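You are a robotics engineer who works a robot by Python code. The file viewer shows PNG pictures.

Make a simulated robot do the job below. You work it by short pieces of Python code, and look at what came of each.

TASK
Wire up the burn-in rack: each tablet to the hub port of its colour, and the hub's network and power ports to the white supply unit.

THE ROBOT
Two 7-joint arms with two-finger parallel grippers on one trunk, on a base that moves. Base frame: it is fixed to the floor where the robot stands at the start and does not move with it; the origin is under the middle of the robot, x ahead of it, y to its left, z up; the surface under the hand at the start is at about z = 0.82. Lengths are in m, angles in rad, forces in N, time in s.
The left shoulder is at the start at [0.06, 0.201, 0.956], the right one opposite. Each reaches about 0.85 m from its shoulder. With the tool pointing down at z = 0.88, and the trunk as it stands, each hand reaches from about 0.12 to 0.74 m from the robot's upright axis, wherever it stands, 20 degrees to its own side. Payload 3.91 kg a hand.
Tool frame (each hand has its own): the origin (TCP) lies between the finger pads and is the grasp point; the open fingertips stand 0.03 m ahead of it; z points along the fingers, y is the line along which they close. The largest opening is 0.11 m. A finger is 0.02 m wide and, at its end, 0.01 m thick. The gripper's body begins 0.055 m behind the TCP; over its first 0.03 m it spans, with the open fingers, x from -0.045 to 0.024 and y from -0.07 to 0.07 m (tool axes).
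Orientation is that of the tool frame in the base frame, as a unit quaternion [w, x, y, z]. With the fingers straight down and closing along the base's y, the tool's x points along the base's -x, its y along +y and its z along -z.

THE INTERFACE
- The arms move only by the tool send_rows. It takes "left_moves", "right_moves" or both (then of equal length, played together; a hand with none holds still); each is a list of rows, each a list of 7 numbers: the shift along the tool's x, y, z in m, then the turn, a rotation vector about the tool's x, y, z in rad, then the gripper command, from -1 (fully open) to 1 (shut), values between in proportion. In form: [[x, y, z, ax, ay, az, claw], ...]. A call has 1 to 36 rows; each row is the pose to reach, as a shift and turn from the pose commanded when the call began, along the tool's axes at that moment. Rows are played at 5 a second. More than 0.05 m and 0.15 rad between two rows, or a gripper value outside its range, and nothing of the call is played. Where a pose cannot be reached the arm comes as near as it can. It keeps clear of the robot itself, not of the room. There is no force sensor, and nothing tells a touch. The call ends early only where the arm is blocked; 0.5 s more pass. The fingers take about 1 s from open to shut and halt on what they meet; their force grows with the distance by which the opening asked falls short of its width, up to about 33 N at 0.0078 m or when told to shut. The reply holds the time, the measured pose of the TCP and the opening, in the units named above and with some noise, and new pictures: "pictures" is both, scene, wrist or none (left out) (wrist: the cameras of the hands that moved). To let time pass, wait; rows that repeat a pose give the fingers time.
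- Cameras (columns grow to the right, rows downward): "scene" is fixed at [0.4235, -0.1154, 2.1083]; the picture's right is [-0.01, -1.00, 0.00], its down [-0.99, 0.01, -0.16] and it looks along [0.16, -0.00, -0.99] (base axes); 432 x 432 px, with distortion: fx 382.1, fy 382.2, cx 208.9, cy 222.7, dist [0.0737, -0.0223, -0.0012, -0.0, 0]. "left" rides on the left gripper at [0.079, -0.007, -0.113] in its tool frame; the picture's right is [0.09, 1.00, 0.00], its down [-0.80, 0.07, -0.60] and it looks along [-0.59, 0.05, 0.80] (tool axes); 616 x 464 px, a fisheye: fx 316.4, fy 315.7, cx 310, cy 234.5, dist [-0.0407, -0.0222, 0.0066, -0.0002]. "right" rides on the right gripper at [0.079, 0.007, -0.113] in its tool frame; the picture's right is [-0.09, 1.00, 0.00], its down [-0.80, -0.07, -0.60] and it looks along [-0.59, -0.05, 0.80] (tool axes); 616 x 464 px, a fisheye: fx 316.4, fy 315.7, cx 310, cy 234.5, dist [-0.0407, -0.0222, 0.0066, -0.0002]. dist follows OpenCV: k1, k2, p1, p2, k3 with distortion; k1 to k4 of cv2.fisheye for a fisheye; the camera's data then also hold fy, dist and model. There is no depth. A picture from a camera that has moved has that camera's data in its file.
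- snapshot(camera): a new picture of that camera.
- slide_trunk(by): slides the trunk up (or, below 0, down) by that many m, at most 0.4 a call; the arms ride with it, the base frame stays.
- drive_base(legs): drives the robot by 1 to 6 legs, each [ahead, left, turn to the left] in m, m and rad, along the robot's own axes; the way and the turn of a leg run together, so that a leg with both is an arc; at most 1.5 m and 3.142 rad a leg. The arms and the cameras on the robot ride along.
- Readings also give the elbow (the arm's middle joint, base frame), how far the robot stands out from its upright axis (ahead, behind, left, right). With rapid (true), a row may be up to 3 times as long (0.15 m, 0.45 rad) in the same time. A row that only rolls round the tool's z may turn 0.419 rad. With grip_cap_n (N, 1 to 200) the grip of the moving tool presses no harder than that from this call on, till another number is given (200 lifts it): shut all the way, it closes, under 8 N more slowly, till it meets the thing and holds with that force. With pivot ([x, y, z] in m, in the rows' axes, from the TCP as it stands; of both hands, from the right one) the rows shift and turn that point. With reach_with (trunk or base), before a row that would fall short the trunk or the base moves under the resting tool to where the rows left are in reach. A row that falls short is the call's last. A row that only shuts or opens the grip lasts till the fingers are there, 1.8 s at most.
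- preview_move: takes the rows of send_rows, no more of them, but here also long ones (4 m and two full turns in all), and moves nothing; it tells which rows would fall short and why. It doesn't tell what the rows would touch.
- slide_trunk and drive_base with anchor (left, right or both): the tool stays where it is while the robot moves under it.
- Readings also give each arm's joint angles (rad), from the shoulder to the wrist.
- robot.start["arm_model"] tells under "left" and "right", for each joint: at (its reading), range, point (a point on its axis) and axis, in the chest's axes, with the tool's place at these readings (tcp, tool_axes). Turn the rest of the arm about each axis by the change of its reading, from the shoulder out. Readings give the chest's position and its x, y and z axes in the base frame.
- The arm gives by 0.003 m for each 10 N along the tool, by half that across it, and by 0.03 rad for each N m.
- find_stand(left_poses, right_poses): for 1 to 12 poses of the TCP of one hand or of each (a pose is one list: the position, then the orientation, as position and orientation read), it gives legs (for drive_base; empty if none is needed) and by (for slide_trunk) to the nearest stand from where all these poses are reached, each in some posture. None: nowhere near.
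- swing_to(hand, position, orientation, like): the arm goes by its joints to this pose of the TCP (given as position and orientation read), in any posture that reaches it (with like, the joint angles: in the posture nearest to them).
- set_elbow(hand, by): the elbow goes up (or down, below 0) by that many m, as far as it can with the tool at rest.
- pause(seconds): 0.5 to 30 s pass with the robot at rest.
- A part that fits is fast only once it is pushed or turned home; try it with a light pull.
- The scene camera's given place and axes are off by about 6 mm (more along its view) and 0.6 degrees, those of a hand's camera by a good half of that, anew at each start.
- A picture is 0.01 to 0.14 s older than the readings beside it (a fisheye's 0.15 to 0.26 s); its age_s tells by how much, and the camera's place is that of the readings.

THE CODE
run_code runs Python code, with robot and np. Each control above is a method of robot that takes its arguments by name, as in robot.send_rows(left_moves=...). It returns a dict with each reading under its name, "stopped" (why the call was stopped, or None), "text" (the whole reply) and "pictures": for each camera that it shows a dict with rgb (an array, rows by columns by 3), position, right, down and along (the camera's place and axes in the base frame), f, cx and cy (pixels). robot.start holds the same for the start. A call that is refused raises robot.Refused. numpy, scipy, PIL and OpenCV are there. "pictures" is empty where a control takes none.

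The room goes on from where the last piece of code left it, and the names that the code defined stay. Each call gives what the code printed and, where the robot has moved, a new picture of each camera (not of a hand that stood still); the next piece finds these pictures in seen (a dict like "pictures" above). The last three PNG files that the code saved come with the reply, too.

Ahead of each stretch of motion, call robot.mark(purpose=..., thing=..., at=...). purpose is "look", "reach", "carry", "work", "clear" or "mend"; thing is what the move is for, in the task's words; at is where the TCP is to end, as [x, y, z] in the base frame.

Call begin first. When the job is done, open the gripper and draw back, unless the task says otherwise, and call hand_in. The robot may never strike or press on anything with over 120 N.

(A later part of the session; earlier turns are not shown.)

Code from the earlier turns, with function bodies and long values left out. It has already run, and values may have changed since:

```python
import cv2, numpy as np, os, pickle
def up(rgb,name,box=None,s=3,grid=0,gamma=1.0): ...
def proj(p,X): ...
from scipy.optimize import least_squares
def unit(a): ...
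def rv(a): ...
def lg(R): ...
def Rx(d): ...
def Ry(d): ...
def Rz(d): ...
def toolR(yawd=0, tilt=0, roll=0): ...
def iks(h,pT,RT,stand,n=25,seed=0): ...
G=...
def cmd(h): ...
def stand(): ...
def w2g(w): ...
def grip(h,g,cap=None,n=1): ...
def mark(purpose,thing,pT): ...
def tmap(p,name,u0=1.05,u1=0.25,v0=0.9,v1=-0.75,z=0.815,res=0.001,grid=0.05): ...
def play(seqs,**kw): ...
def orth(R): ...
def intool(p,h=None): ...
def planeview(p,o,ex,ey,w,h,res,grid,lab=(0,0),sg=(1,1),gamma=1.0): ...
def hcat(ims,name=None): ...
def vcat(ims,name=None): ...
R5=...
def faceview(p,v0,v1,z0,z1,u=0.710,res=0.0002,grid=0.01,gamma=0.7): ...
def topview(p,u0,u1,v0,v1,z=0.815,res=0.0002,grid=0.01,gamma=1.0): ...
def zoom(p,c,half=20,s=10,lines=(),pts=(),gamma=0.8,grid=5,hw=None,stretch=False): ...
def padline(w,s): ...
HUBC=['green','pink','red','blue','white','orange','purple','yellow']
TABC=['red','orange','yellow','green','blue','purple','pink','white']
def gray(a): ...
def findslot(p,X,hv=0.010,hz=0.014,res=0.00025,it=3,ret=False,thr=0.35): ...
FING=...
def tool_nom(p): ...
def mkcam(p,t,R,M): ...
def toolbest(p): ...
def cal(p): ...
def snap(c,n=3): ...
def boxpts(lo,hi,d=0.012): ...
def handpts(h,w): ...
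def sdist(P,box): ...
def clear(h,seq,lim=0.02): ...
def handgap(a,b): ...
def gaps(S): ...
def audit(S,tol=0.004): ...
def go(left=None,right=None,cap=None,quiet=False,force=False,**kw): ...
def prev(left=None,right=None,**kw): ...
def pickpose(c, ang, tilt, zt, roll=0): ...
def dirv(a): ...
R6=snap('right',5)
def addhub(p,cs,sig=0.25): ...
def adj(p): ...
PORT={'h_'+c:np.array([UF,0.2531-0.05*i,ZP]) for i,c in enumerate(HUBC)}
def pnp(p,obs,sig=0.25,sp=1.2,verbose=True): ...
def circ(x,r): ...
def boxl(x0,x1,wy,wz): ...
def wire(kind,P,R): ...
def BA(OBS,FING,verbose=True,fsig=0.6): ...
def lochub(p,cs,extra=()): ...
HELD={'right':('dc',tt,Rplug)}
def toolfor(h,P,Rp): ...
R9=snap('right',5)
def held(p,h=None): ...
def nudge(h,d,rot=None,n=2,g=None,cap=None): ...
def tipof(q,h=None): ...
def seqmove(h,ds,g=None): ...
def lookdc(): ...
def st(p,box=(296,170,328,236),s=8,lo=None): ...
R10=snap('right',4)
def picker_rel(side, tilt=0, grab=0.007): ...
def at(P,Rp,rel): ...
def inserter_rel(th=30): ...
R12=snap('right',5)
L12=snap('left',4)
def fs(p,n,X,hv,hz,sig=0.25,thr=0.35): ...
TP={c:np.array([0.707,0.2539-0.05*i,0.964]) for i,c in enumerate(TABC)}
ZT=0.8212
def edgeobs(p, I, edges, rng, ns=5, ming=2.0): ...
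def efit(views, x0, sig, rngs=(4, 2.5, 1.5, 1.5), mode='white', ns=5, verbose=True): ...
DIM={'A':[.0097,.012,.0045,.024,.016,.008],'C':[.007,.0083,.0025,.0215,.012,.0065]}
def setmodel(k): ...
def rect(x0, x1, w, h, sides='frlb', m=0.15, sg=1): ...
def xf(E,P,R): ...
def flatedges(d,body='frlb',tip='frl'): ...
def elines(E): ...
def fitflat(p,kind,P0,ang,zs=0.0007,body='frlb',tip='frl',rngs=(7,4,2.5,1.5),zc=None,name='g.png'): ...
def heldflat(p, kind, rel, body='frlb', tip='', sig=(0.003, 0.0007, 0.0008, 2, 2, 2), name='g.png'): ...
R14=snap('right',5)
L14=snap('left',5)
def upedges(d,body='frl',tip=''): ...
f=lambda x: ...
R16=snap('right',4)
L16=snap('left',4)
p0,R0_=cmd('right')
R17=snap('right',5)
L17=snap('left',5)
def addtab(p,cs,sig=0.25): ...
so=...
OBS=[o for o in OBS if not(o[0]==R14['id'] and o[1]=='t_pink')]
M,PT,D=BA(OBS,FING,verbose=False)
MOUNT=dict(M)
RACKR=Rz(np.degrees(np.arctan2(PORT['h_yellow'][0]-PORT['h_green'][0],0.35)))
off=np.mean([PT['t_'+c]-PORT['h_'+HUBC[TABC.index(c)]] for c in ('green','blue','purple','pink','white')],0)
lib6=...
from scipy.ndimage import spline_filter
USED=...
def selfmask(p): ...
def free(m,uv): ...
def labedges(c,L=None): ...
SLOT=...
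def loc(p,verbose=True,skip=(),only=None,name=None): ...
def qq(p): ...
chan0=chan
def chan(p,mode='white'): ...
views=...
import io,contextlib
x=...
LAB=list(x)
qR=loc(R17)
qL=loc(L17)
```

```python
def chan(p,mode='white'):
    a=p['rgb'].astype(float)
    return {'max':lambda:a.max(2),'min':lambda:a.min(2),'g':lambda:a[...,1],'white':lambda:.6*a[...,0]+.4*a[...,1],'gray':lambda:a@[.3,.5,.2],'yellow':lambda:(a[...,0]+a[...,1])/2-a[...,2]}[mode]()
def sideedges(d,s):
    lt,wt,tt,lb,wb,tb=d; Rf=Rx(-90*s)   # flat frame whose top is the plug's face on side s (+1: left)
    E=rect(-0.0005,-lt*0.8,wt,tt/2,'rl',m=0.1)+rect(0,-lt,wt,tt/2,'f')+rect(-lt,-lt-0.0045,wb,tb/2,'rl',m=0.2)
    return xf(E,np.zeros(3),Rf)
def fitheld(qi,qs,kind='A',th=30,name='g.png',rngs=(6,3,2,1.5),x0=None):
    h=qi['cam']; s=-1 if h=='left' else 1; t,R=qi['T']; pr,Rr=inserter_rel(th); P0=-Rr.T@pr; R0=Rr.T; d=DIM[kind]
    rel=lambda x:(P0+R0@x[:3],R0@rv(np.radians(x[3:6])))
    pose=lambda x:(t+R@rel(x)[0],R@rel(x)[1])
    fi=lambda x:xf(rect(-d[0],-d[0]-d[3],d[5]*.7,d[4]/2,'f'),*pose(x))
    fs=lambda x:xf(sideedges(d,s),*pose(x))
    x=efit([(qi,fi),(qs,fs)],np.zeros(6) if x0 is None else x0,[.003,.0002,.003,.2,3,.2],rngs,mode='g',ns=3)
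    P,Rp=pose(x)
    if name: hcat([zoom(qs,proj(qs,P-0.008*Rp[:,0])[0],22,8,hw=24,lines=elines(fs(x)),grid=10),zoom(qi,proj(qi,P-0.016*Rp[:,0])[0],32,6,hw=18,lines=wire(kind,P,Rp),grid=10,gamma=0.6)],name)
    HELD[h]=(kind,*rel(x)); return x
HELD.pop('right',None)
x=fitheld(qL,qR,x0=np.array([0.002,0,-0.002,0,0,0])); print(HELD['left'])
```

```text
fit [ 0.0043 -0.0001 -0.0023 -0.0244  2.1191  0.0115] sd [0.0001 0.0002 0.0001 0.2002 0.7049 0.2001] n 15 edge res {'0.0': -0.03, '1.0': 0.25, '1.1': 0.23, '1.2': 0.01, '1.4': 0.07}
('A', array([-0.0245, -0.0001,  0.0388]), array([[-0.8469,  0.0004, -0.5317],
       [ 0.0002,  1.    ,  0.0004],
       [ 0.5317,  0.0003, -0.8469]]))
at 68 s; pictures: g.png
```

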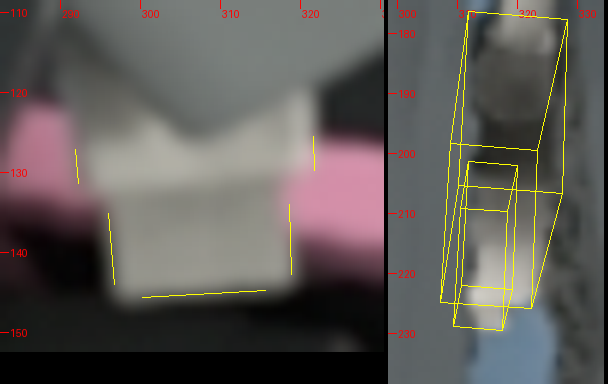

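```python
def topedges(d,h):
    s='r' if h=='left' else 'l'   # plug y = -tool... see the sign below
    return s
def fitheld(qi,qs,kind='A',th=30,name='g.png',rngs=(6,3,2,1.5),x0=None):
    h=qi['cam']; s=-1 if h=='left' else 1; t,R=qi['T']; pr,Rr=inserter_rel(th); P0=-Rr.T@pr; R0=Rr.T; d=DIM[kind]; sd='l' if h=='left' else 'r'
    rel=lambda x:(P0+R0@x[:3],R0@rv(np.radians(x[3:6])))
    pose=lambda x:(t+R@rel(x)[0],R@rel(x)[1])
    fi=lambda x:xf(rect(-d[0],-d[0]-d[3],d[5]*.6,d[4]/2,'fb')+rect(-d[0],-d[0]-0.007,d[5],d[4]/2,sd)+rect(0,-0.004,d[2]*.6,d[1]/2,'f'),*pose(x))
    fs=lambda x:xf(sideedges(d,s),*pose(x))
    x=efit([(qi,fi),(qs,fs)],np.zeros(6) if x0 is None else x0,[.003,.0005,.003,.2,1.5,.2],rngs,mode='g',ns=3)
    P,Rp=pose(x)
    if name: hcat([zoom(qs,proj(qs,P-0.008*Rp[:,0])[0],22,8,hw=24,lines=elines(fs(x)),grid=10),zoom(qi,proj(qi,P-0.016*Rp[:,0])[0],32,6,hw=18,lines=elines(fi(x)),grid=10,gamma=0.6)],name)
    HELD[h]=(kind,*rel(x)); return x
x=fitheld(qL,qR,x0=np.array([0.004,0,-0.002,0,0,0]),rngs=(3,2,1.5))
S7=snap('scene',3); tmap(S7,None,u0=0.75,u1=0.3,v0=0.35,v1=-0.6,z=ZT+.004,res=0.001).save('m.png')
```

```text
fit [ 0.0043 -0.0001 -0.0022 -0.0251  0.9045 -0.0117] sd [0.0001 0.0001 0.0001 0.1983 0.3015 0.1986] n 23 edge res {'0.0': 0.14, '0.1': 0.12, '0.2': 0.03, '0.3': -0.01, '1.0': 0.42, '1.1': 0.05, '1.2': -0.01, '1.4': 0.26}
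at 68 s; pictures: g.png, m.png
```

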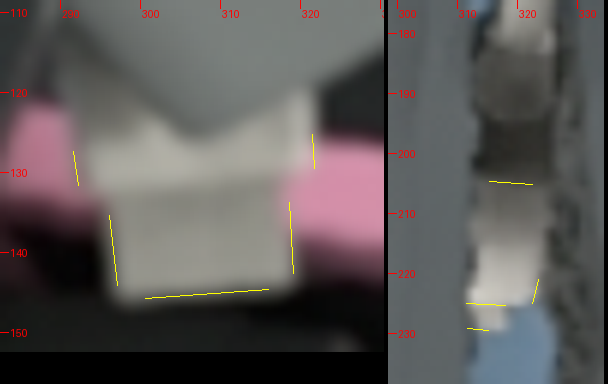

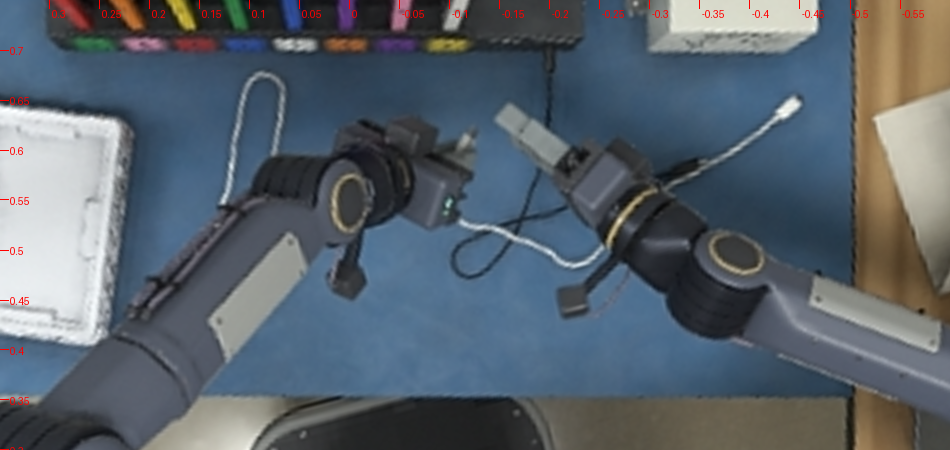

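```python
Rh2=Rz(30)@Rx(25); Ph2=np.array([0.59,0.02,0.975])
b2=at(Ph2,Rh2,inserter_rel())
wait_r=(np.array([0.54,-0.27,1.04]),b2[1],w2g(0.022))
port='h_yellow'
p1,R1_=toolfor('left',PORT[port]-[0.005,0,0],RACKR)
mark('carry','USB-A plug to the yellow hub port',toolfor('left',PORT[port]+[0.009,0,0],RACKR)[0])
pr,Rr_=cmd('right')
go(left=[(p1+[-0.04,0.008,0.045],Rz(-6)@R1_),(p1,R1_)],right=[(pr+[-0.02,-0.07,0.02],rv(0.45*lg(b2[1]@Rr_.T))@Rr_),wait_r],speed=0.12)
def look(h,port,name='g.png',n=4):
    p=snap(h,n); q=loc(p); P,Rp=tipof(q); e=(P-PORT[port])@RACKR; a=np.degrees(lg(RACKR.T@Rp))
    print('  tip-port mm',np.round(e*1e3,2),'deg',np.round(a,2),'tilt',G.r['chest axes'][2][:2])
    sv,sz=SLOT[port if port in SLOT else port[0]]
    if name: zoom(q,proj(q,P-0.008*Rp[:,0])[0],30,7,hw=22,lines=held(q)[:1]+held(q)[6:7]+[(boxl(0,0,sv,sz)[0]@RACKR.T+PORT[port],(0,255,0))],grid=10,gamma=0.7).save(name)
    return q,e,a
q,e,a=look('left',port)
```

```text
clear:  left {'finger-table': (np.float64(18.5), 10)} hands 39.1 mm at 0
left t=70.4 p [ 0.656  -0.0969  0.8711] err mm [ 0.1 -1.7  0.5] deg [-0.24  0.22  0.1 ] w 0.0064 elb [ 0.33 -0.07  1.27] q [-1.    1.38 -0.59  1.36  0.26  0.25  0.32]
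right t=70.4 p [ 0.5405 -0.272   1.0406] err mm [ 0.5 -2.   0.6] deg [ 0.26 -0.11  0.05] w 0.0229 elb [ 0.26 -0.44  1.41] q [ 1.39  0.18  0.95  2.12  0.34  0.65 -0.93]
loc 47 left tool-cmd [ 0.07 -2.89  0.85] [-0.19  0.22  0.05] {'h_pink': 0.3, 'h_red': 0.1, 'h_blue': 0.1, 'h_white': 0.2, 'h_orange': 0.1, 'h_purple': 0.1, 'lanh': 0.2, 'lans': 0.1} edges 60 med 0.13
  tip-port mm [-5.02 -2.91  0.69] deg [-0.19  0.22  0.05] tilt [0.0015, -0.0016]
at 70 s; pictures: scene, right, left, g.png
```

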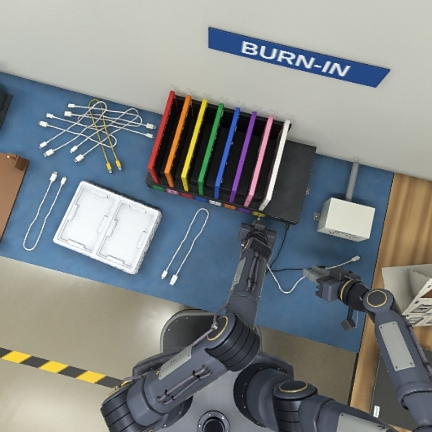

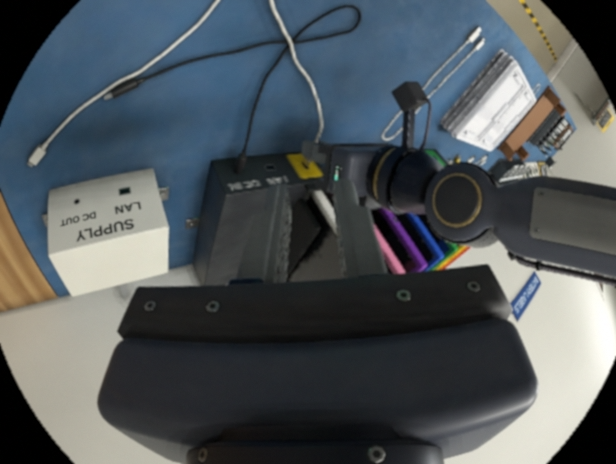

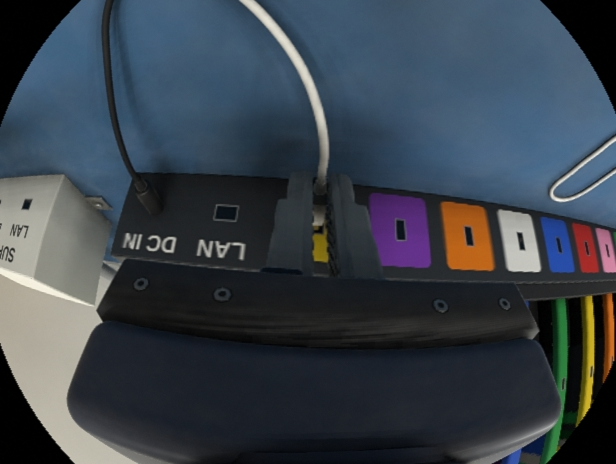

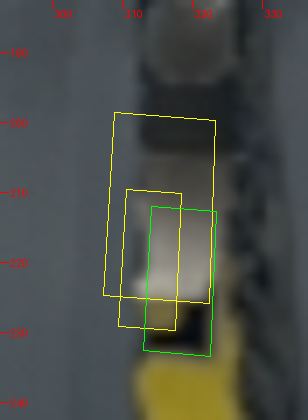

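```python
def approach(h,e,a=None,gap=0.0013,n=3):
    d=RACKR@np.array([-gap-e[0],-e[1],-e[2]]); rot=None
    if a is not None and np.linalg.norm(a)>0.8: rot=-(RACKR@a)
    nudge(h,d,rot,n=n)
def push(h,d,e=None,step=3.0):
    c=np.zeros(3) if e is None else -np.array([0,e[1],e[2]])*1e3
    n=max(1,int(np.ceil(abs(d)/step))); xs=list(np.linspace(0,d,n+1)[1:])
    if e is not None: xs=[0.6]+xs
    seqmove(h,[RACKR@(c+[x,0,0]) for x in xs])
mark('work','USB-A plug into the yellow hub port',toolfor('left',PORT[port]+[0.009,0,0],RACKR)[0])
approach('left',e,a); q,e,a=look('left',port,name='f.png')
if np.hypot(e[1],e[2])<0.0009:
    push('left',-e[0]*1e3+9,e); q,e,a=look('left',port)
```

```text
loc 48 left tool-cmd [-0.82 -3.31  0.25] [-0.2   0.25 -0.01] {'h_red': 0.1, 'h_blue': 0.2, 'h_white': 0.2, 'h_orange': 0.1, 'h_purple': 0.1, 'lanh': 0.1, 'lans': 0.1} edges 60 med 0.11
  tip-port mm [-2.2  -0.46 -0.63] deg [-0.2   0.25 -0.01] tilt [0.0016, -0.0016]
loc 49 left tool-cmd [-3.91 -3.27  0.55] [-0.06  0.76 -0.2 ] {'h_red': 0.1, 'h_blue': 0.3, 'h_white': 0.2, 'h_orange': 0.1, 'h_purple': 0.2, 'lanh': 0.1, 'lans': 0.1, 't_green': 0.1} edges 57 med 0.14
  tip-port mm [ 5.72 -0.04 -0.06] deg [-0.06  0.76 -0.2 ] tilt [0.0009, -0.0016]
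at 73 s; pictures: scene, left, f.png, g.png
```

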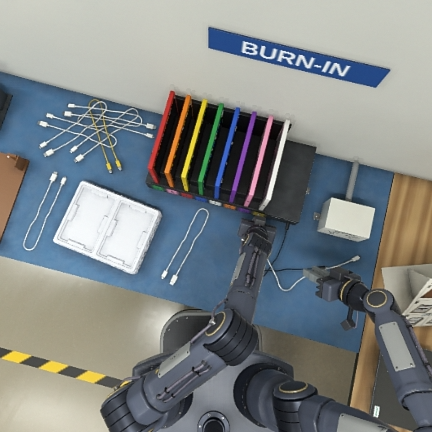

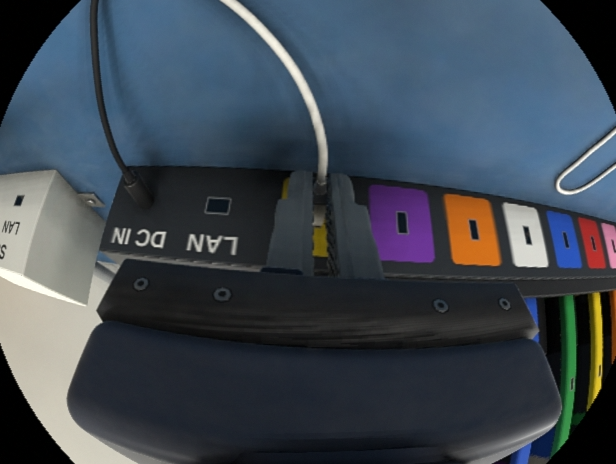

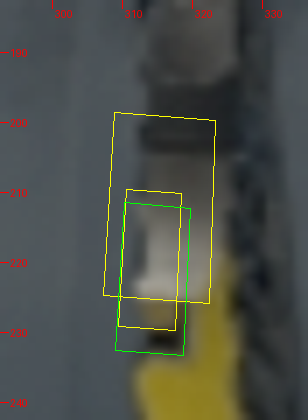

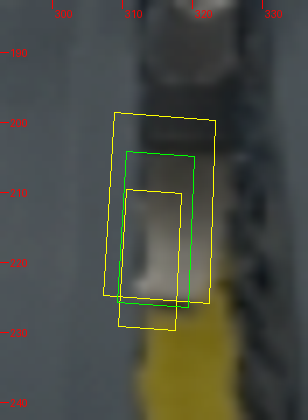

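```python
push('left',7); q,e,a=look('left',port,name=None)
push('left',2); q,e,a=look('left',port)
```

```text
loc 50 left tool-cmd [-7.31 -3.21  0.82] [ 0.01  0.99 -0.33] {'h_red': 0.2, 'h_blue': 0.4, 'h_white': 0.2, 'h_orange': 0.1, 'h_purple': 0.0, 'lanh': 0.1, 'lans': 0.1, 't_green': 0.2} edges 54 med 0.10
  tip-port mm [ 9.23 -0.03  0.05] deg [ 0.01  0.99 -0.33] tilt [0.0001, -0.0014]
loc 51 left tool-cmd [-9.23 -3.28  0.88] [ 0.06  1.12 -0.26] {'h_red': 0.3, 'h_blue': 0.4, 'h_white': 0.2, 'h_orange': 0.1, 'h_purple': 0.0, 'lanh': 0.1, 'lans': 0.1, 't_green': 0.2} edges 54 med 0.12
  tip-port mm [ 9.27 -0.03  0.02] deg [ 0.06  1.12 -0.26] tilt [-0.0001, -0.0013]
at 74 s; pictures: scene, g.png
```

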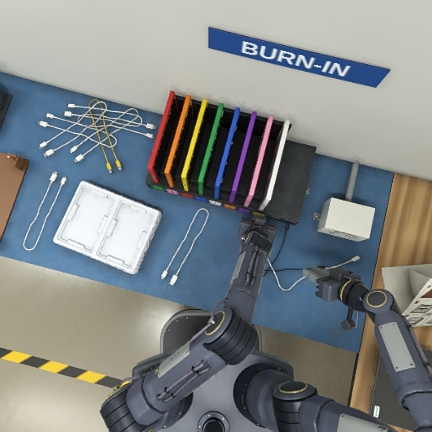

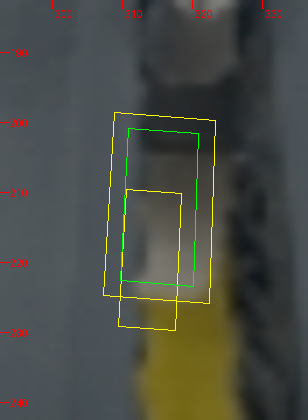

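```python
def pullcheck(h,port,q,base,extra=1.8):
    lag=((q['T'][0]-cmd(h)[0])@RACKR)[0]*1e3-base
    seqmove(h,[RACKR@[x,0,0] for x in np.linspace(0,lag-extra,4)[1:]])
    return look(h,port,name=None)
q,e,a=pullcheck('left',port,q,-0.3)
USED.add(port)
S8=snap('scene',4)
P7,a7=fitflat(S8,'A',(0.405,0.123),172,body='frlb',tip='f',rngs=(1.5,1.2,1),name=None)
topview(S8,0.48,0.38,0.19,0.08,z=ZT+.008,res=0.0003).save('g.png')
def picker_rel(side,tilt=0,grab=0.0068,opp=False):
    s=1 if side=='left' else -1
    Rpt=Rx(90*s); p,R=pickpose((0.01*np.cos(np.radians(tilt))-grab,0),180 if opp else 0,tilt,-0.004)
    return Rpt.T@p,Rpt.T@R
for ang,roll,Pq in [(30,25,(0.59,0.02,0.975)),(30,40,(0.59,0.0,0.975)),(45,30,(0.58,0.0,0.975)),(20,40,(0.58,0.0,0.975))]:
    Rq=Rz(ang)@Rx(roll); a_=at(Pq,Rq,picker_rel('left',0,opp=True)); b_=at(Pq,Rq,inserter_rel())
    print(ang,roll,[(round(x[0],2),np.round(x[1],2),np.round(x[2],2)) for x in iks('left',*a_,stand(),n=6)[:1]+iks('right',*b_,stand(),n=6)[:1]],clear('left',[(*a_,0.8)],0.05))
```

```text
loc 52 left tool-cmd [ 1.1  -3.28  0.26] [-0.    0.13 -0.14] {'h_red': 0.3, 'h_blue': 0.3, 'h_white': 0.2, 'h_orange': 0.1, 'h_purple': 0.1, 'lanh': 0.1, 'lans': 0.1, 't_green': 0.1} edges 54 med 0.13
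  tip-port mm [ 9.22 -0.01  0.11] deg [-0.    0.13 -0.14] tilt [0.0018, -0.0017]
fit [  0.4052   0.125    0.8252 167.889 ] sd [0.0003 0.001  0.0007 2.5852] n 25 edge res {'0.0': -0.3, '0.1': 0.0, '0.2': 0.0, '0.3': -0.19, '0.4': 0.01}
30 25 [(np.float64(0.77), array([ 0.31,  0.88,  0.41,  1.79, -2.09, -0.53, -0.8 ]), array([0.29, 0.32, 1.29])), (np.float64(0.65), array([-0.14,  0.6 ,  0.11,  2.01,  0.3 ,  0.11, -0.29]), array([ 0.4 , -0.3 ,  1.39]))] {}
30 40 [(np.float64(0.88), array([-0.55,  0.85, -0.55,  1.77, -1.74, -0.85, -0.69]), array([0.32, 0.12, 1.37])), (np.float64(0.63), array([ 0.22,  0.63,  0.32,  2.02,  1.  ,  0.26, -1.07]), array([ 0.42, -0.36,  1.36]))] {}
45 30 [(np.float64(0.64), array([0.08, 0.77, 0.26, 2.01, 1.99, 0.39, 1.71]), array([0.29, 0.27, 1.34])), (np.float64(0.72), array([ 0.11,  0.61,  0.23,  1.94,  0.51,  0.4 , -0.8 ]), array([ 0.42, -0.34,  1.37]))] {}
20 40 [(np.float64(0.61), array([-0.75,  1.07, -0.95,  1.69,  1.52,  1.27,  2.39]), array([0.34, 0.04, 1.34])), (np.float64(0.51), array([ 0.43,  0.69,  0.66,  2.14,  0.66, -0.1 , -0.64]), array([ 0.44, -0.4 ,  1.33]))] {}
at 75 s; pictures: scene, g.png
```

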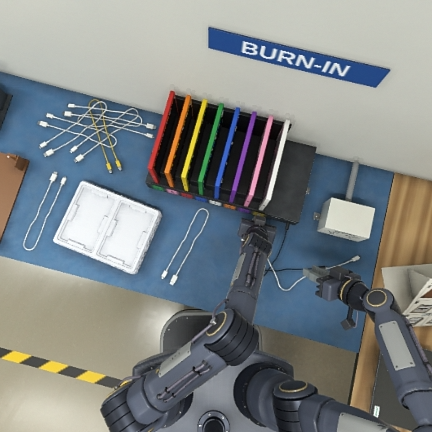

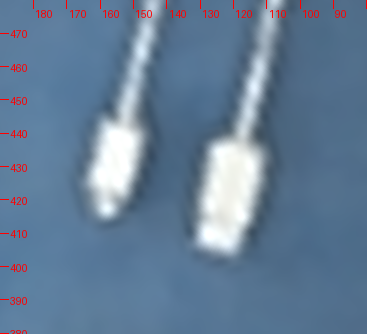

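```python
def release(h,thing,w=0.024):
    p0,R0_=cmd(h); HELD.pop(h,None)
    mark('clear',thing,p0-0.035*R0_[:,2]); play({h:[(p0,R0_,w2g(w))]})
    return (p0-0.035*R0_[:,2],R0_)
def Apick(side,P,ang,tilt=0,opp=False): return at(P,Rz(ang)@Rx(90 if side=='left' else -90),picker_rel(side,tilt,opp=opp))
w0=release('left','USB-A plug in the yellow hub port')
pg,Rg=Apick('left',P7,a7,0,True); pre=pg-0.025*Rg[:,2]
mark('reach','USB-A plug of the middle white cable',pg)
go(left=[w0,((0.55,0.0,0.93),toolR(-6,15)),(pre+[0.02,-0.02,0.012],Rg),(pre,Rg,w2g(0.026))])
L18=snap('left',4); q18=loc(L18)
P7,a7=fitflat(L18,'A',P7,a7,body='rlb',tip='rl',rngs=(8,4,2.5,1.5))
```

```text
clear:  left {'finger-hub': (np.float64(14.3), 0), 'finger-tablets': (np.float64(19.3), 0)}
left t=78.8 p [0.4032 0.1242 0.8787] err mm [ 1.  -1.5  2.5] deg [-0.23  0.11  0.06] w 0.0276 elb [0.3  0.12 1.38] q [-0.58  0.81 -0.48  2.14  0.    0.32 -0.26]
loc 54 left tool-cmd [ 0.7  -1.1   0.88] [-0.16  0.09  0.07] {} edges 0 med 0.00
fit [  0.4024   0.1265   0.8239 166.7558] sd [0.0006 0.0001 0.0009 0.2503] n 25 edge res {'0.0': -0.01, '0.1': 0.08, '0.2': -0.01, '0.3': -0.24, '0.4': -0.25}
at 79 s; pictures: scene, left, g.png
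```

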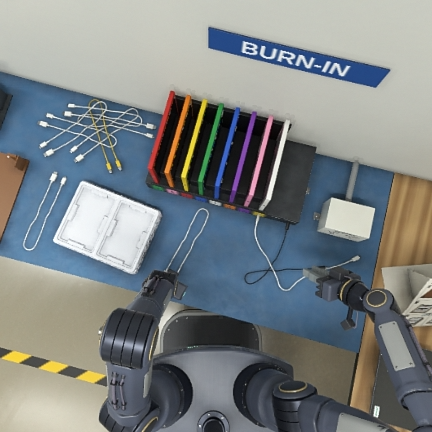

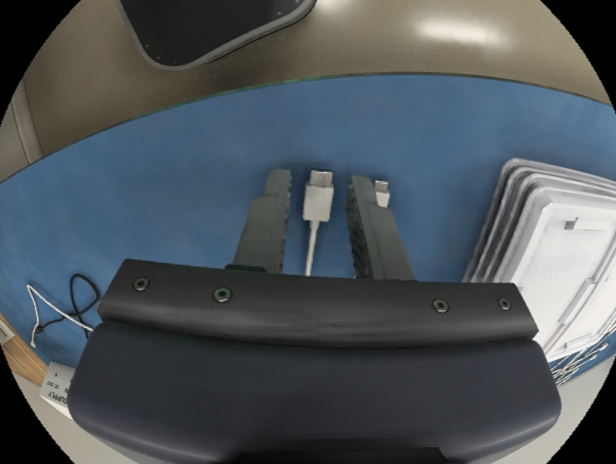

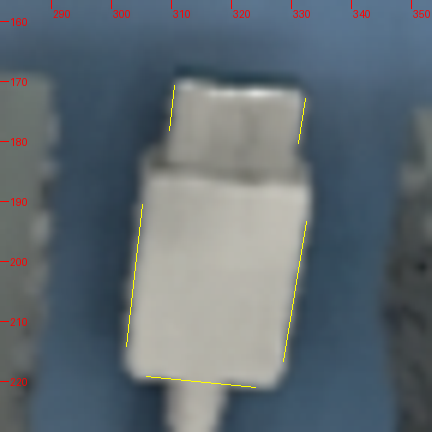

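```python
def pinchA(side,pic,P,ang,tilt=0,opp=False,w=0.022,dz=0.0):
    pg,Rg=Apick(side,P,ang,tilt,opp); err=pic['T'][0]-pic['cmd'][0]; pc=pg-err+[0,0,dz]
    go(**{side:[(pc-0.012*Rg[:,2],Rg),(pc,Rg,w2g(w))]},speed=0.06,force=False)
    grip(side,1.0)
    return (Rg.T@(P-pg),Rg.T@Rz(ang))
rel0=pinchA('left',L18,P7,a7,0,True,dz=0.0003)
L19=snap('left',4)
relA=heldflat(L19,'A',rel0,body='b',sig=(.003,.0003,.0007,.5,.5,.5))
HELD['left']=('A',relA[0],rel0[1]@Rx(90))
p0,R0_=cmd('left')
for ang,roll in [(30,35),(45,30),(45,45),(30,25)]:
    Ph=np.array([0.585,0.0,0.975]); Rh=Rz(ang)@Rx(roll); pa,Ra_=toolfor('left',Ph,Rh)
    print(ang,roll,np.degrees(lg(Ra_@R0_.T)),end=' ')
    prev(left=[(p0+[0.01,0,0.05],Rz(-10)@R0_),(pa,Ra_)])
```

```text
clear:  left {'finger-table': (np.float64(-1.9), 2)}
left t=79.8 p [0.4009 0.128  0.8496] err mm [ 2.3 -0.3  0.3] deg [-0.11 -0.   -0.01] w 0.0217 elb [0.33 0.12 1.36] q [-0.52  0.89 -0.44  2.14 -0.    0.24 -0.28]
left t=80.5 p [0.4015 0.1276 0.8504] err mm [ 2.9 -0.8  1.1] deg [-0.12  0.11 -0.01] w 0.0109 elb [0.32 0.12 1.36] q [-0.52  0.89 -0.44  2.14 -0.    0.24 -0.28]
fit [ 0.0013  0.     -0.0001  0.0309 -0.014   0.0372] sd [0.0006 0.0003 0.0007 0.4874 0.4992 0.4815] n 5 edge res {'0.0': -0.04}
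30 35 [  10.0975  -68.5634 -123.762 ] 23 rows: every row is in reach  left {'finger-table': (np.float64(9.8), 0)}
45 30 [  19.6319  -69.0195 -108.5754] 21 rows: every row is in reach  left {'finger-table': (np.float64(10.1), 0)}
45 45 [  14.8347  -52.1539 -114.3568] 21 rows: every row is in reach  left {'finger-table': (np.float64(9.6), 0)}
30 25 [  11.8429  -80.4147 -118.6096] 23 rows: every row is in reach  left {'finger-table': (np.float64(10.1), 0)}
at 81 s; pictures: scene, left, g.png
```

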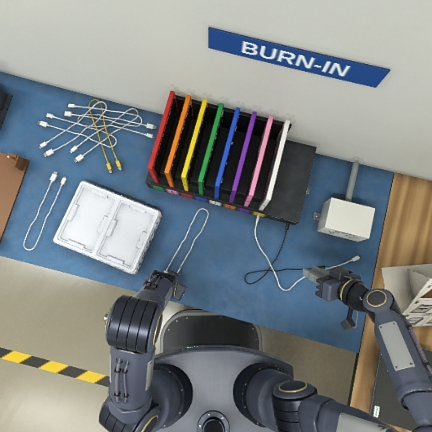

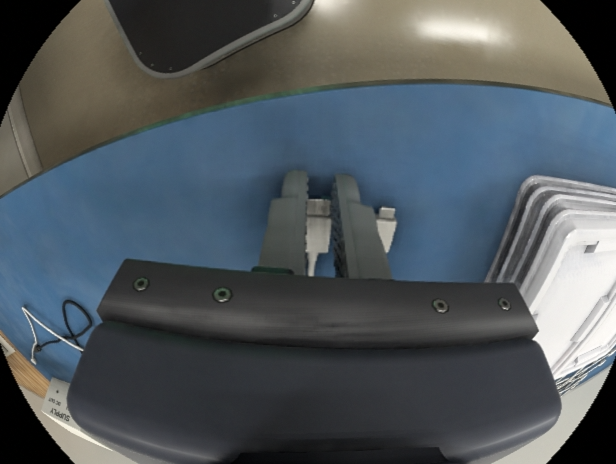

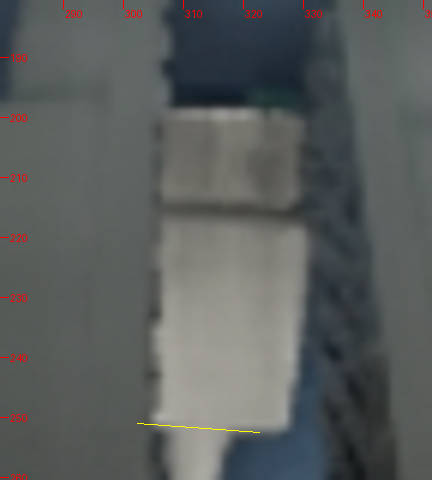

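```python
def present(pk,ins,Ph,Rh,via,back=0.030,speed=0.18):
    pa,Ra_=toolfor(pk,Ph,Rh); pb,Rb_=at(Ph,Rh,inserter_rel())
    mark('carry','USB-A plug, to hand it to the %s hand upright'%ins,pa)
    go(**{pk:via+[(pa,Ra_)],ins:[(pb-0.08*Rb_[:,2],Rb_),(pb-back*Rb_[:,2],Rb_,w2g(0.02))]},speed=speed)
    qp=loc(snap(pk,4)); qi=loc(snap(ins,4)); Pw,Rw=tipof(qp)
    hcat([zoom(qp,proj(qp,Pw-0.02*Rw[:,0])[0],45,4,hw=45,lines=held(qp),grid=20),zoom(qi,proj(qi,Pw-0.02*Rw[:,0])[0],45,4,hw=35,lines=wire('A',Pw,Rw),grid=20)],'g.png')
    return qp,qi
Ph=np.array([0.585,0.0,0.975]); Rh=Rz(42)@Rx(35)
qp,qi=present('left','right',Ph,Rh,[(p0+[0.01,0,0.05],Rz(-10)@R0_)])
```

```text
clear:  left {'finger-table': (np.float64(10.1), 0)} hands 20.8 mm at 20
left t=85.2 p [0.5722 0.0164 0.9897] err mm [ 0.  -0.8 -0.2] deg [-0.45  0.12  0.02] w 0.0108 elb [0.29 0.26 1.34] q [ 0.05  0.76  0.28  1.94 -1.52 -0.28 -1.05]
right t=85.2 p [ 0.5621 -0.0526  1.0114] err mm [-1.9  1.  -0.4] deg [ 0.45 -0.33  0.32] w 0.0209 elb [ 0.42 -0.41  1.33] q [ 0.55  0.63  0.7   1.96  0.02  0.42 -0.37]
loc 56 left tool-cmd [ 0.11 -0.12  0.16] [-0.47  0.13 -0.01] {'h_orange': 0.2, 'h_purple': 0.1, 't_purple': 0.1, 't_pink': 0.1, 't_white': 0.1} edges 32 med 0.13
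loc 57 right tool-cmd [-2.08  0.44 -0.29] [ 0.27 -0.32  0.47] {'h_white': 0.2, 'h_orange': 0.2, 'h_purple': 0.1, 'lanh': 0.2, 't_green': 0.3} edges 49 med 0.11
at 85 s; pictures: scene, right, left, g.png
```

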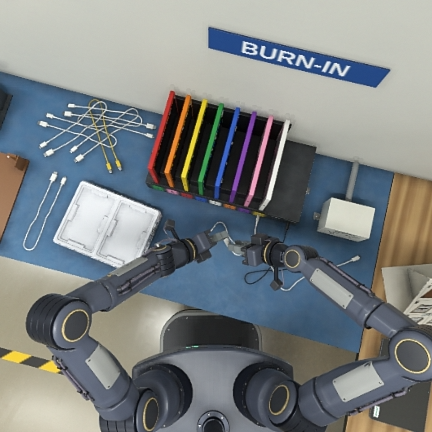

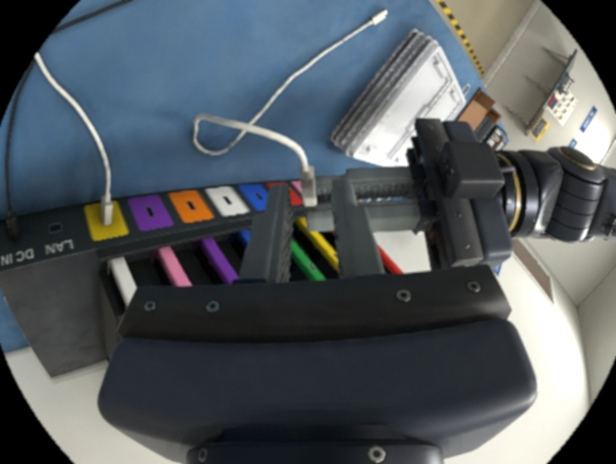

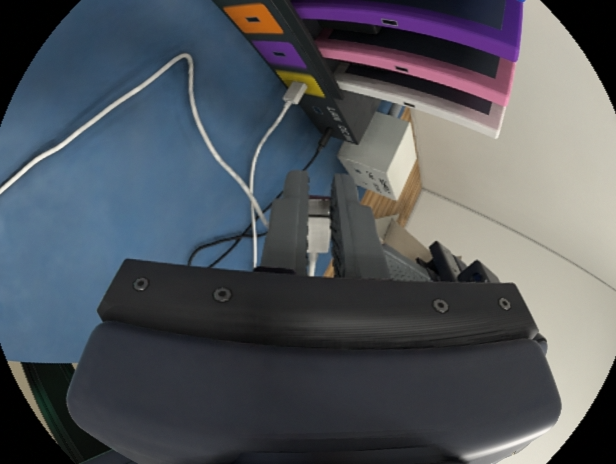

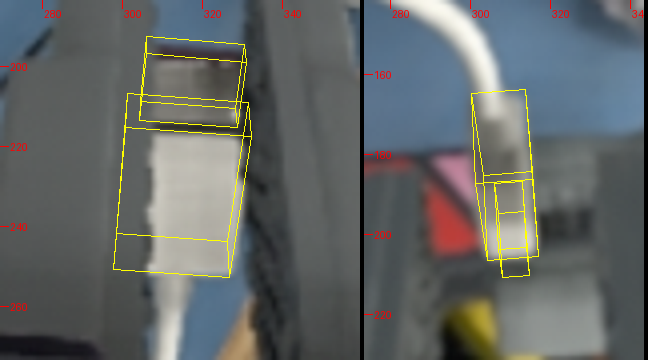

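```python
def take(pk,ins,qp,qi,opp):
    Pw,Rw=tipof(qp); pb,Rb_=at(Pw,Rw,inserter_rel()); pb=pb-(qi['T'][0]-qi['cmd'][0]); Rb_=qi['cmd'][1]@qi['T'][1].T@Rb_
    mark('reach','USB-A plug body, from the %s hand'%pk,pb)
    go(**{ins:[(pb-0.015*Rb_[:,2],Rb_),(pb,Rb_,w2g(0.018))]},speed=0.06,quiet=True)
    grip(ins,1.0)
    if not 0.005<G.r[ins+'_grip_width']<0.009: raise RuntimeError('odd grip')
    p0,R0_=cmd(pk); mark('clear','USB-A plug, handed to the %s hand'%ins,p0-0.03*R0_[:,2]); HELD.pop(pk)
    play({pk:[(p0,R0_,w2g(0.026))]})
    go(**{pk:[(p0-0.022*R0_[:,2]+(0.006 if opp else -0.02)*R0_[:,0],R0_,w2g(0.05 if opp else 0.04))]},speed=0.08,quiet=True)
    qs=loc(snap(pk,5)); qi=loc(snap(ins,5)); x=fitheld(qi,qs)
    return qs,qi
qs,qi=take('left','right',qp,qi,True)
```

```text
right t=88.0 p [ 0.5669 -0.0327  0.9909] err mm [-0.6  0.3 -0.5] deg [ 0.29 -0.59  0.32] w 0.0069 elb [ 0.44 -0.4   1.32] q [ 0.46  0.7   0.63  1.93 -0.    0.36 -0.33]
loc 58 left tool-cmd [1.75 0.49 0.38] [-0.09  0.23  0.1 ] {'h_orange': 0.0, 'h_purple': 0.0, 't_purple': 0.1, 't_pink': 0.2, 't_white': 0.1} edges 38 med 0.15
loc 59 right tool-cmd [-0.82 -1.13 -0.88] [-0.1  -0.69  0.35] {'h_white': 0.1, 'h_orange': 0.1, 'h_purple': 0.1, 'lanh': 0.4, 't_red': 0.6} edges 51 med 0.12
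fit [-0.0006  0.0008 -0.0007  0.0192 -0.0444 -0.0595] sd [0.0001 0.0001 0.0001 0.2003 0.2595 0.206 ] n 24 edge res {'0.0': -1.14, '0.1': -0.01, '0.2': -0.06, '1.0': -0.5, '1.1': -0.34, '1.2': 0.13, '1.3': 0.34, '1.4': 0.14}
at 90 s; pictures: scene, right, left, g.png
```

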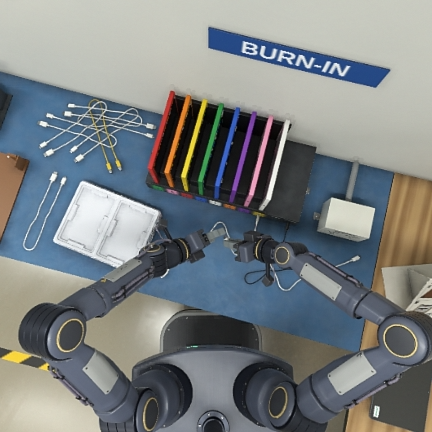

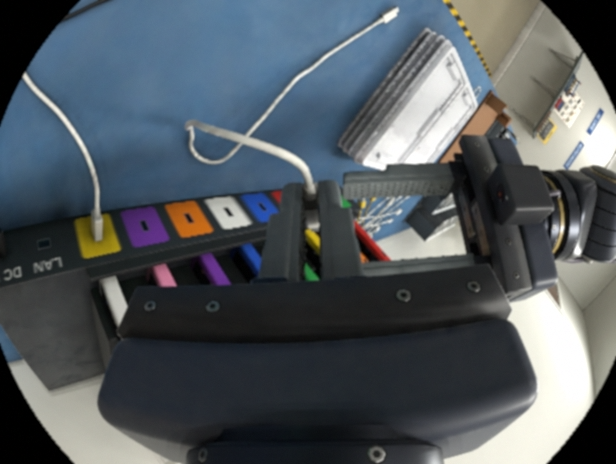

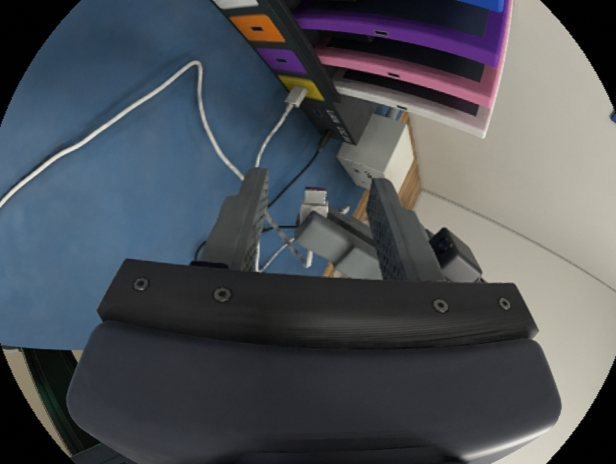

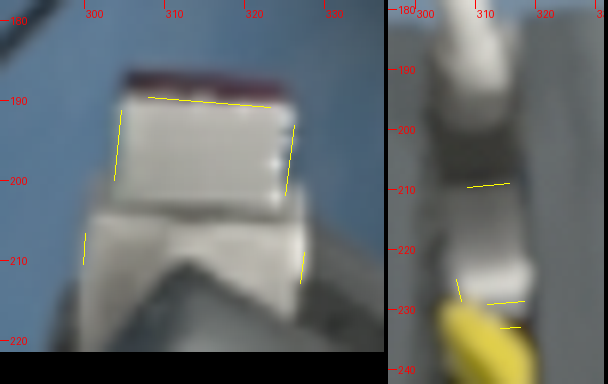

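```python
def refit(q,mode='g'):
    h=q['cam']; kind,tt,Rt=HELD[h]; d=DIM[kind]; t,R=q['T']; sd='l' if h=='left' else 'r'
    ray=unit(tt-0.01*Rt[:,0]-MOUNT[h][0]); nrm=unit(np.cross([0,1,0],ray))
    rel=lambda x:(tt+x[0]*np.array([0,1,0])+x[1]*nrm,Rt)
    f=lambda x:xf(rect(-d[0],-d[0]-d[3],d[5]*.6,d[4]/2,'fb')+rect(-d[0],-d[0]-0.009,d[5],d[4]/2,sd),t+R@rel(x)[0],R@Rt)
    x=efit([(q,f)],[0,0],[.0007,.0007],(2.5,1.5),mode=mode,ns=3,verbose=False); print('  refit mm',np.round(x*1e3,2),'y now %.2f'%(rel(x)[0][1]*1e3)); HELD[h]=(kind,*rel(x)); return f(x)
def look(h,port,name='g.png',n=4,re=False):
    p=snap(h,n); q=loc(p,verbose=False); L=elines(refit(q)) if re else None
    P,Rp=tipof(q); e=(P-PORT[port])@RACKR; a=np.degrees(lg(RACKR.T@Rp))
    print('  pic',p['id'],'tip-port mm',np.round(e*1e3,2),'deg',np.round(a,2),'tool-cmd',np.round((q['T'][0]-p['cmd'][0])*1e3,1),'slots',len(q['pts']),'tilt',G.r['chest axes'][2][:2])
    sv,sz=SLOT[port if port in SLOT else port[0]]
    if name: zoom(q,proj(q,P-0.008*Rp[:,0])[0],26,7,hw=20,lines=(L or held(q)[6:7])+held(q)[:1]+[(boxl(0,0,sv,sz)[0]@RACKR.T+PORT[port],(0,255,0))],grid=10,gamma=0.7).save(name)
    return q,e,a
port='h_purple'
p1,R1_=toolfor('right',PORT[port]-[0.005,0,0],RACKR)
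mark('carry','USB-A plug to the purple hub port',toolfor('right',PORT[port]+[0.009,0,0],RACKR)[0])
pl,Rl_=cmd('left'); Rw_=toolR(0,0)
go(right=[(p1+[-0.04,-0.008,0.045],Rz(8)@R1_),(p1,R1_)],left=[(pl+[-0.03,0.10,0.02],rv(0.3*lg(Rw_@Rl_.T))@Rl_),((0.50,0.30,1.0),Rw_,w2g(0.026))],speed=0.12)
q,e,a=look('right',port,re=True)
```

```text
clear:  right {'finger-hub': (np.float64(16.8), 22), 'finger-table': (np.float64(17.7), 22)} hands 26.7 mm at 0
left t=95.6 p [0.5012 0.2977 1.0002] err mm [ 1.2 -2.3  0.2] deg [-0.11 -0.02 -0.03] w 0.0260 elb [0.34 0.07 1.34] q [-0.68  1.02 -1.34  1.59 -2.4  -1.12  2.17]
right t=95.6 p [ 0.6615 -0.0444  0.8711] err mm [0.5 1.7 1.2] deg [ 0.08 -0.21  0.14] w 0.0069 elb [ 0.38 -0.06  1.3 ] q [-0.76  1.2  -0.74  1.7   0.23  0.09  0.47]
  refit mm [-0.21  0.82] y now 0.55
  pic 60 tip-port mm [-5.56  1.12  0.17] deg [-0.06 -0.11  0.01] tool-cmd [-0.2  1.3  0.8] slots 8 tilt [0.0024, 0.0004]
at 96 s; pictures: scene, right, left, g.png
```

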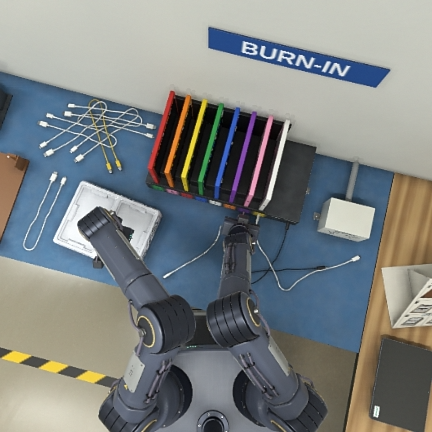

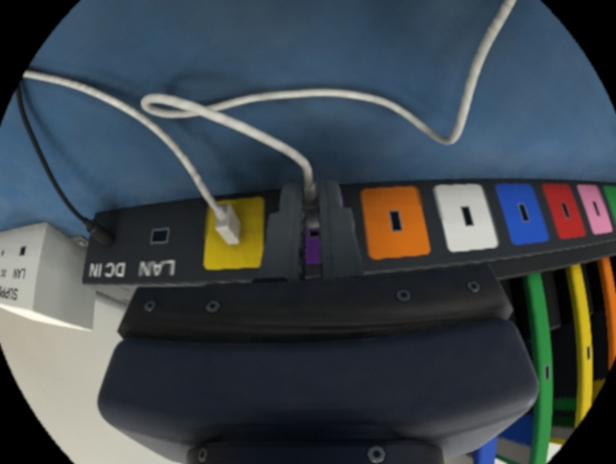

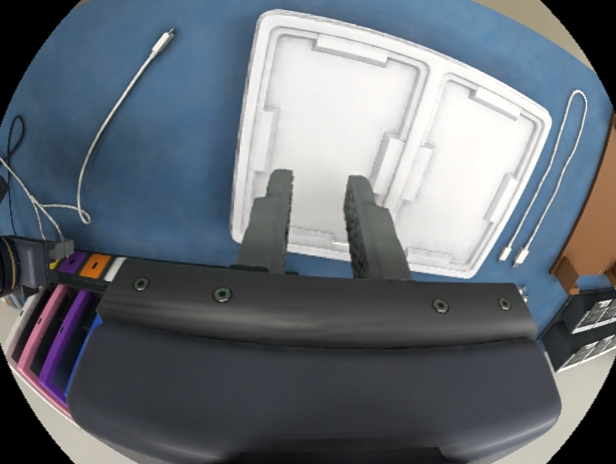

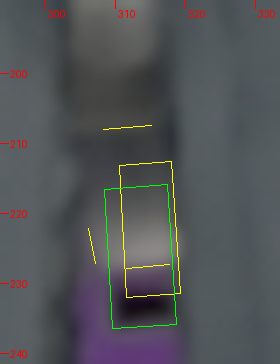

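```python
def st2(p,box=(296,186,330,244),s=10):
    a=p['rgb'][box[1]:box[3],box[0]:box[2]].astype(float); lo,hi=np.percentile(a,0.5),np.percentile(a,99); a=np.clip((a-lo)/(hi-lo),0,1)**0.8*255
    return up(np.pad(a.astype(np.uint8),((box[1],0),(box[0],0),(0,0))),None,box,s,5)
hcat([st2(qi),st2(q)],'g.png')
for p in (qi,q): print(np.round(p['rgb'][200:238,311:316,1].mean(1)).astype(int))
for p in (qi,q): print(np.round(p['rgb'][221:225,300:324,1].mean(0)).astype(int))
```

```text
[ 30  24  22  21  21  21  21  19  21  29  40  46  49  50  52  55  59  63  67  73  80  89 105 126 151 172 181 172 147 121 114 122 137 155 166 173 175 171]
[35 32 32 33 33 36 40 42 39 34 32 33 34 36 37 40 43 47 51 55 61 69 76 85 92 98 97 84 63 44 31 21  9  4  8 20 34 44]
[ 48  40  34  30  36  51  68  86  99 108 110 112 114 117 120 125 133 136 120  92  66  56  56  58]
[55 50 44 40 41 46 53 62 68 72 74 76 78 81 83 85 87 85 75 61 54 54 56 57]
at 96 s; pictures: g.png
```

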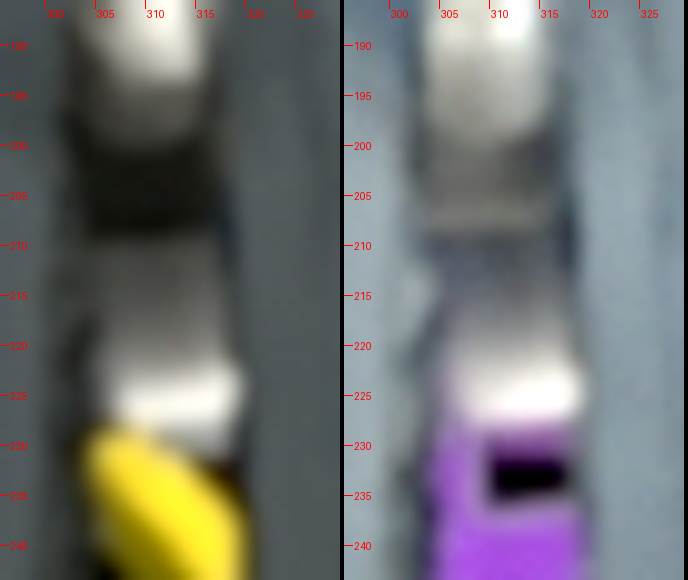

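```python
k,tt,Rt=HELD['right']; tt[1]=0.0; HELD['right']=(k,tt,Rt@Ry(1.0))
P,Rp=tipof(q); e=(P-PORT[port])@RACKR; a=np.degrees(lg(RACKR.T@Rp)); print(e*1e3,a)
def insert(h,port,e,a,thing,depth,lag=6.8,first=7.5):
    mark('work',thing,toolfor(h,PORT[port]+[depth*1e-3,0,0],PLUGR.get(h,RACKR))[0])
    approach(h,e,a); q,e,a=look(h,port,name=None)
    if np.hypot(e[1],e[2])>0.0009:
        approach(h,e,None,gap=min(0.0013,-e[0]),n=1); q,e,a=look(h,port,name=None)
    base=((q['T'][0]-cmd(h)[0])@RACKR)[0]*1e3
    push(h,-e[0]*1e3+first,e); q,e,a=look(h,port)
    if e[0]<0.0022: print('NOT ENTERED'); return q,e,base,False
    lagnow=base-((q['T'][0]-cmd(h)[0])@RACKR)[0]*1e3
    push(h,depth-e[0]*1e3+lag-lagnow); q,e,a=look(h,port)
    return q,e,base,True
PLUGR={}
q,e,base,ok=insert('right',port,e,a,'USB-A plug into the purple hub port',9.3,lag=7.5,first=9)
```

```text
[-5.5591  0.5738  0.1746] [-0.0637  0.8928  0.0134]
  pic 61 tip-port mm [-2.68 -0.27 -0.73] deg [ 0.08  0.26 -0.  ] tool-cmd [-1.5  1.   0.3] slots 9 tilt [0.0024, 0.0004]
  pic 62 tip-port mm [ 4.23  0.19 -0.  ] deg [0.08 0.28 0.09] tool-cmd [-6.3  1.1  0.3] slots 9 tilt [0.0011, 0.0006]
  pic 63 tip-port mm [ 9.75  0.17 -0.09] deg [0.03 0.6  0.11] tool-cmd [-8.5  1.1  0.4] slots 9 tilt [0.0008, 0.0009]
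at 99 s; pictures: scene, right, g.png
```

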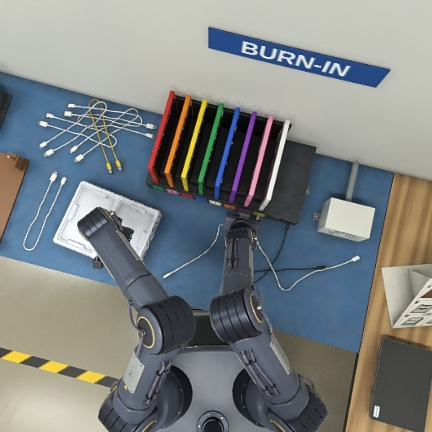

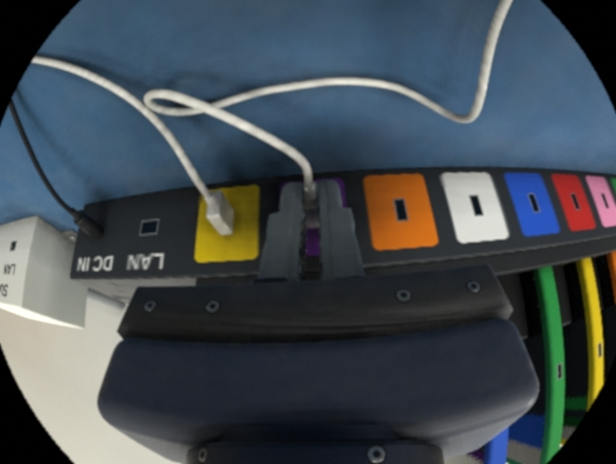

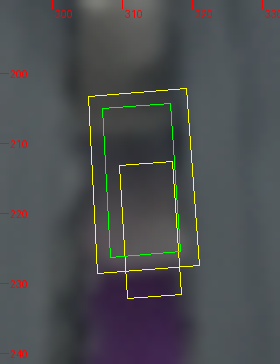

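```python
q,e,a=pullcheck('right',port,q,-1.0); USED.add(port)
S9=snap('scene',6)
topview(S9,0.98,0.60,0.78,0.28,z=ZT+.006,res=0.0004,grid=0.02).save('g.png')
picks={'c6':((0.671,0.607),0),'c3':((0.712,0.665),140),'c4':((0.722,0.56),146),'c2':((0.823,0.72),90),'c1':((0.88,0.648),100),'c5':((0.912,0.322),-90)}
for st in [(0.125,0.35,-20,1.115),(0.125,0.40,-30,1.115),(0.125,0.40,-30,1.07),(0.125,0.35,-40,1.09)]:
    out=[]
    for n,(c,ang) in picks.items():
        o=iks('left',*Apick('left',np.r_[c,ZT+.004],ang,0,n=='c2' and False),st,n=4); out.append((n,round(o[0][0],2) if o else None))
    for c in ('orange','green'):
        o=iks('right',*at(PORT['h_'+c],RACKR,inserter_rel()),st,n=4); out.append((c,round(o[0][0],2) if o else None))
    print(st,out)
```

```text
pic 64 tip-port mm [ 9.77  0.16 -0.08] deg [0.13 0.29 0.21] tool-cmd [0.7 1.  0.2] slots 9 tilt [0.0027, 0.0005]
(0.125, 0.35, -20, 1.115) [('c6', np.float64(0.99)), ('c3', np.float64(0.97)), ('c4', np.float64(0.6)), ('c2', np.float64(0.65)), ('c1', np.float64(0.17)), ('c5', None), ('orange', np.float64(1.04)), ('green', np.float64(0.87))]
(0.125, 0.4, -30, 1.115) [('c6', np.float64(0.86)), ('c3', np.float64(0.97)), ('c4', np.float64(0.57)), ('c2', np.float64(0.92)), ('c1', np.float64(0.62)), ('c5', None), ('orange', np.float64(0.91)), ('green', np.float64(0.8))]
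(0.125, 0.4, -30, 1.07) [('c6', np.float64(0.85)), ('c3', np.float64(0.92)), ('c4', np.float64(0.52)), ('c2', np.float64(0.94)), ('c1', np.float64(0.65)), ('c5', None), ('orange', np.float64(0.99)), ('green', np.float64(0.89))]
(0.125, 0.35, -40, 1.09) [('c6', np.float64(0.84)), ('c3', np.float64(1.07)), ('c4', np.float64(0.56)), ('c2', np.float64(0.87)), ('c1', np.float64(0.67)), ('c5', np.float64(0.45)), ('orange', np.float64(0.82)), ('green', np.float64(0.71))]
at 99 s; pictures: scene, g.png
```

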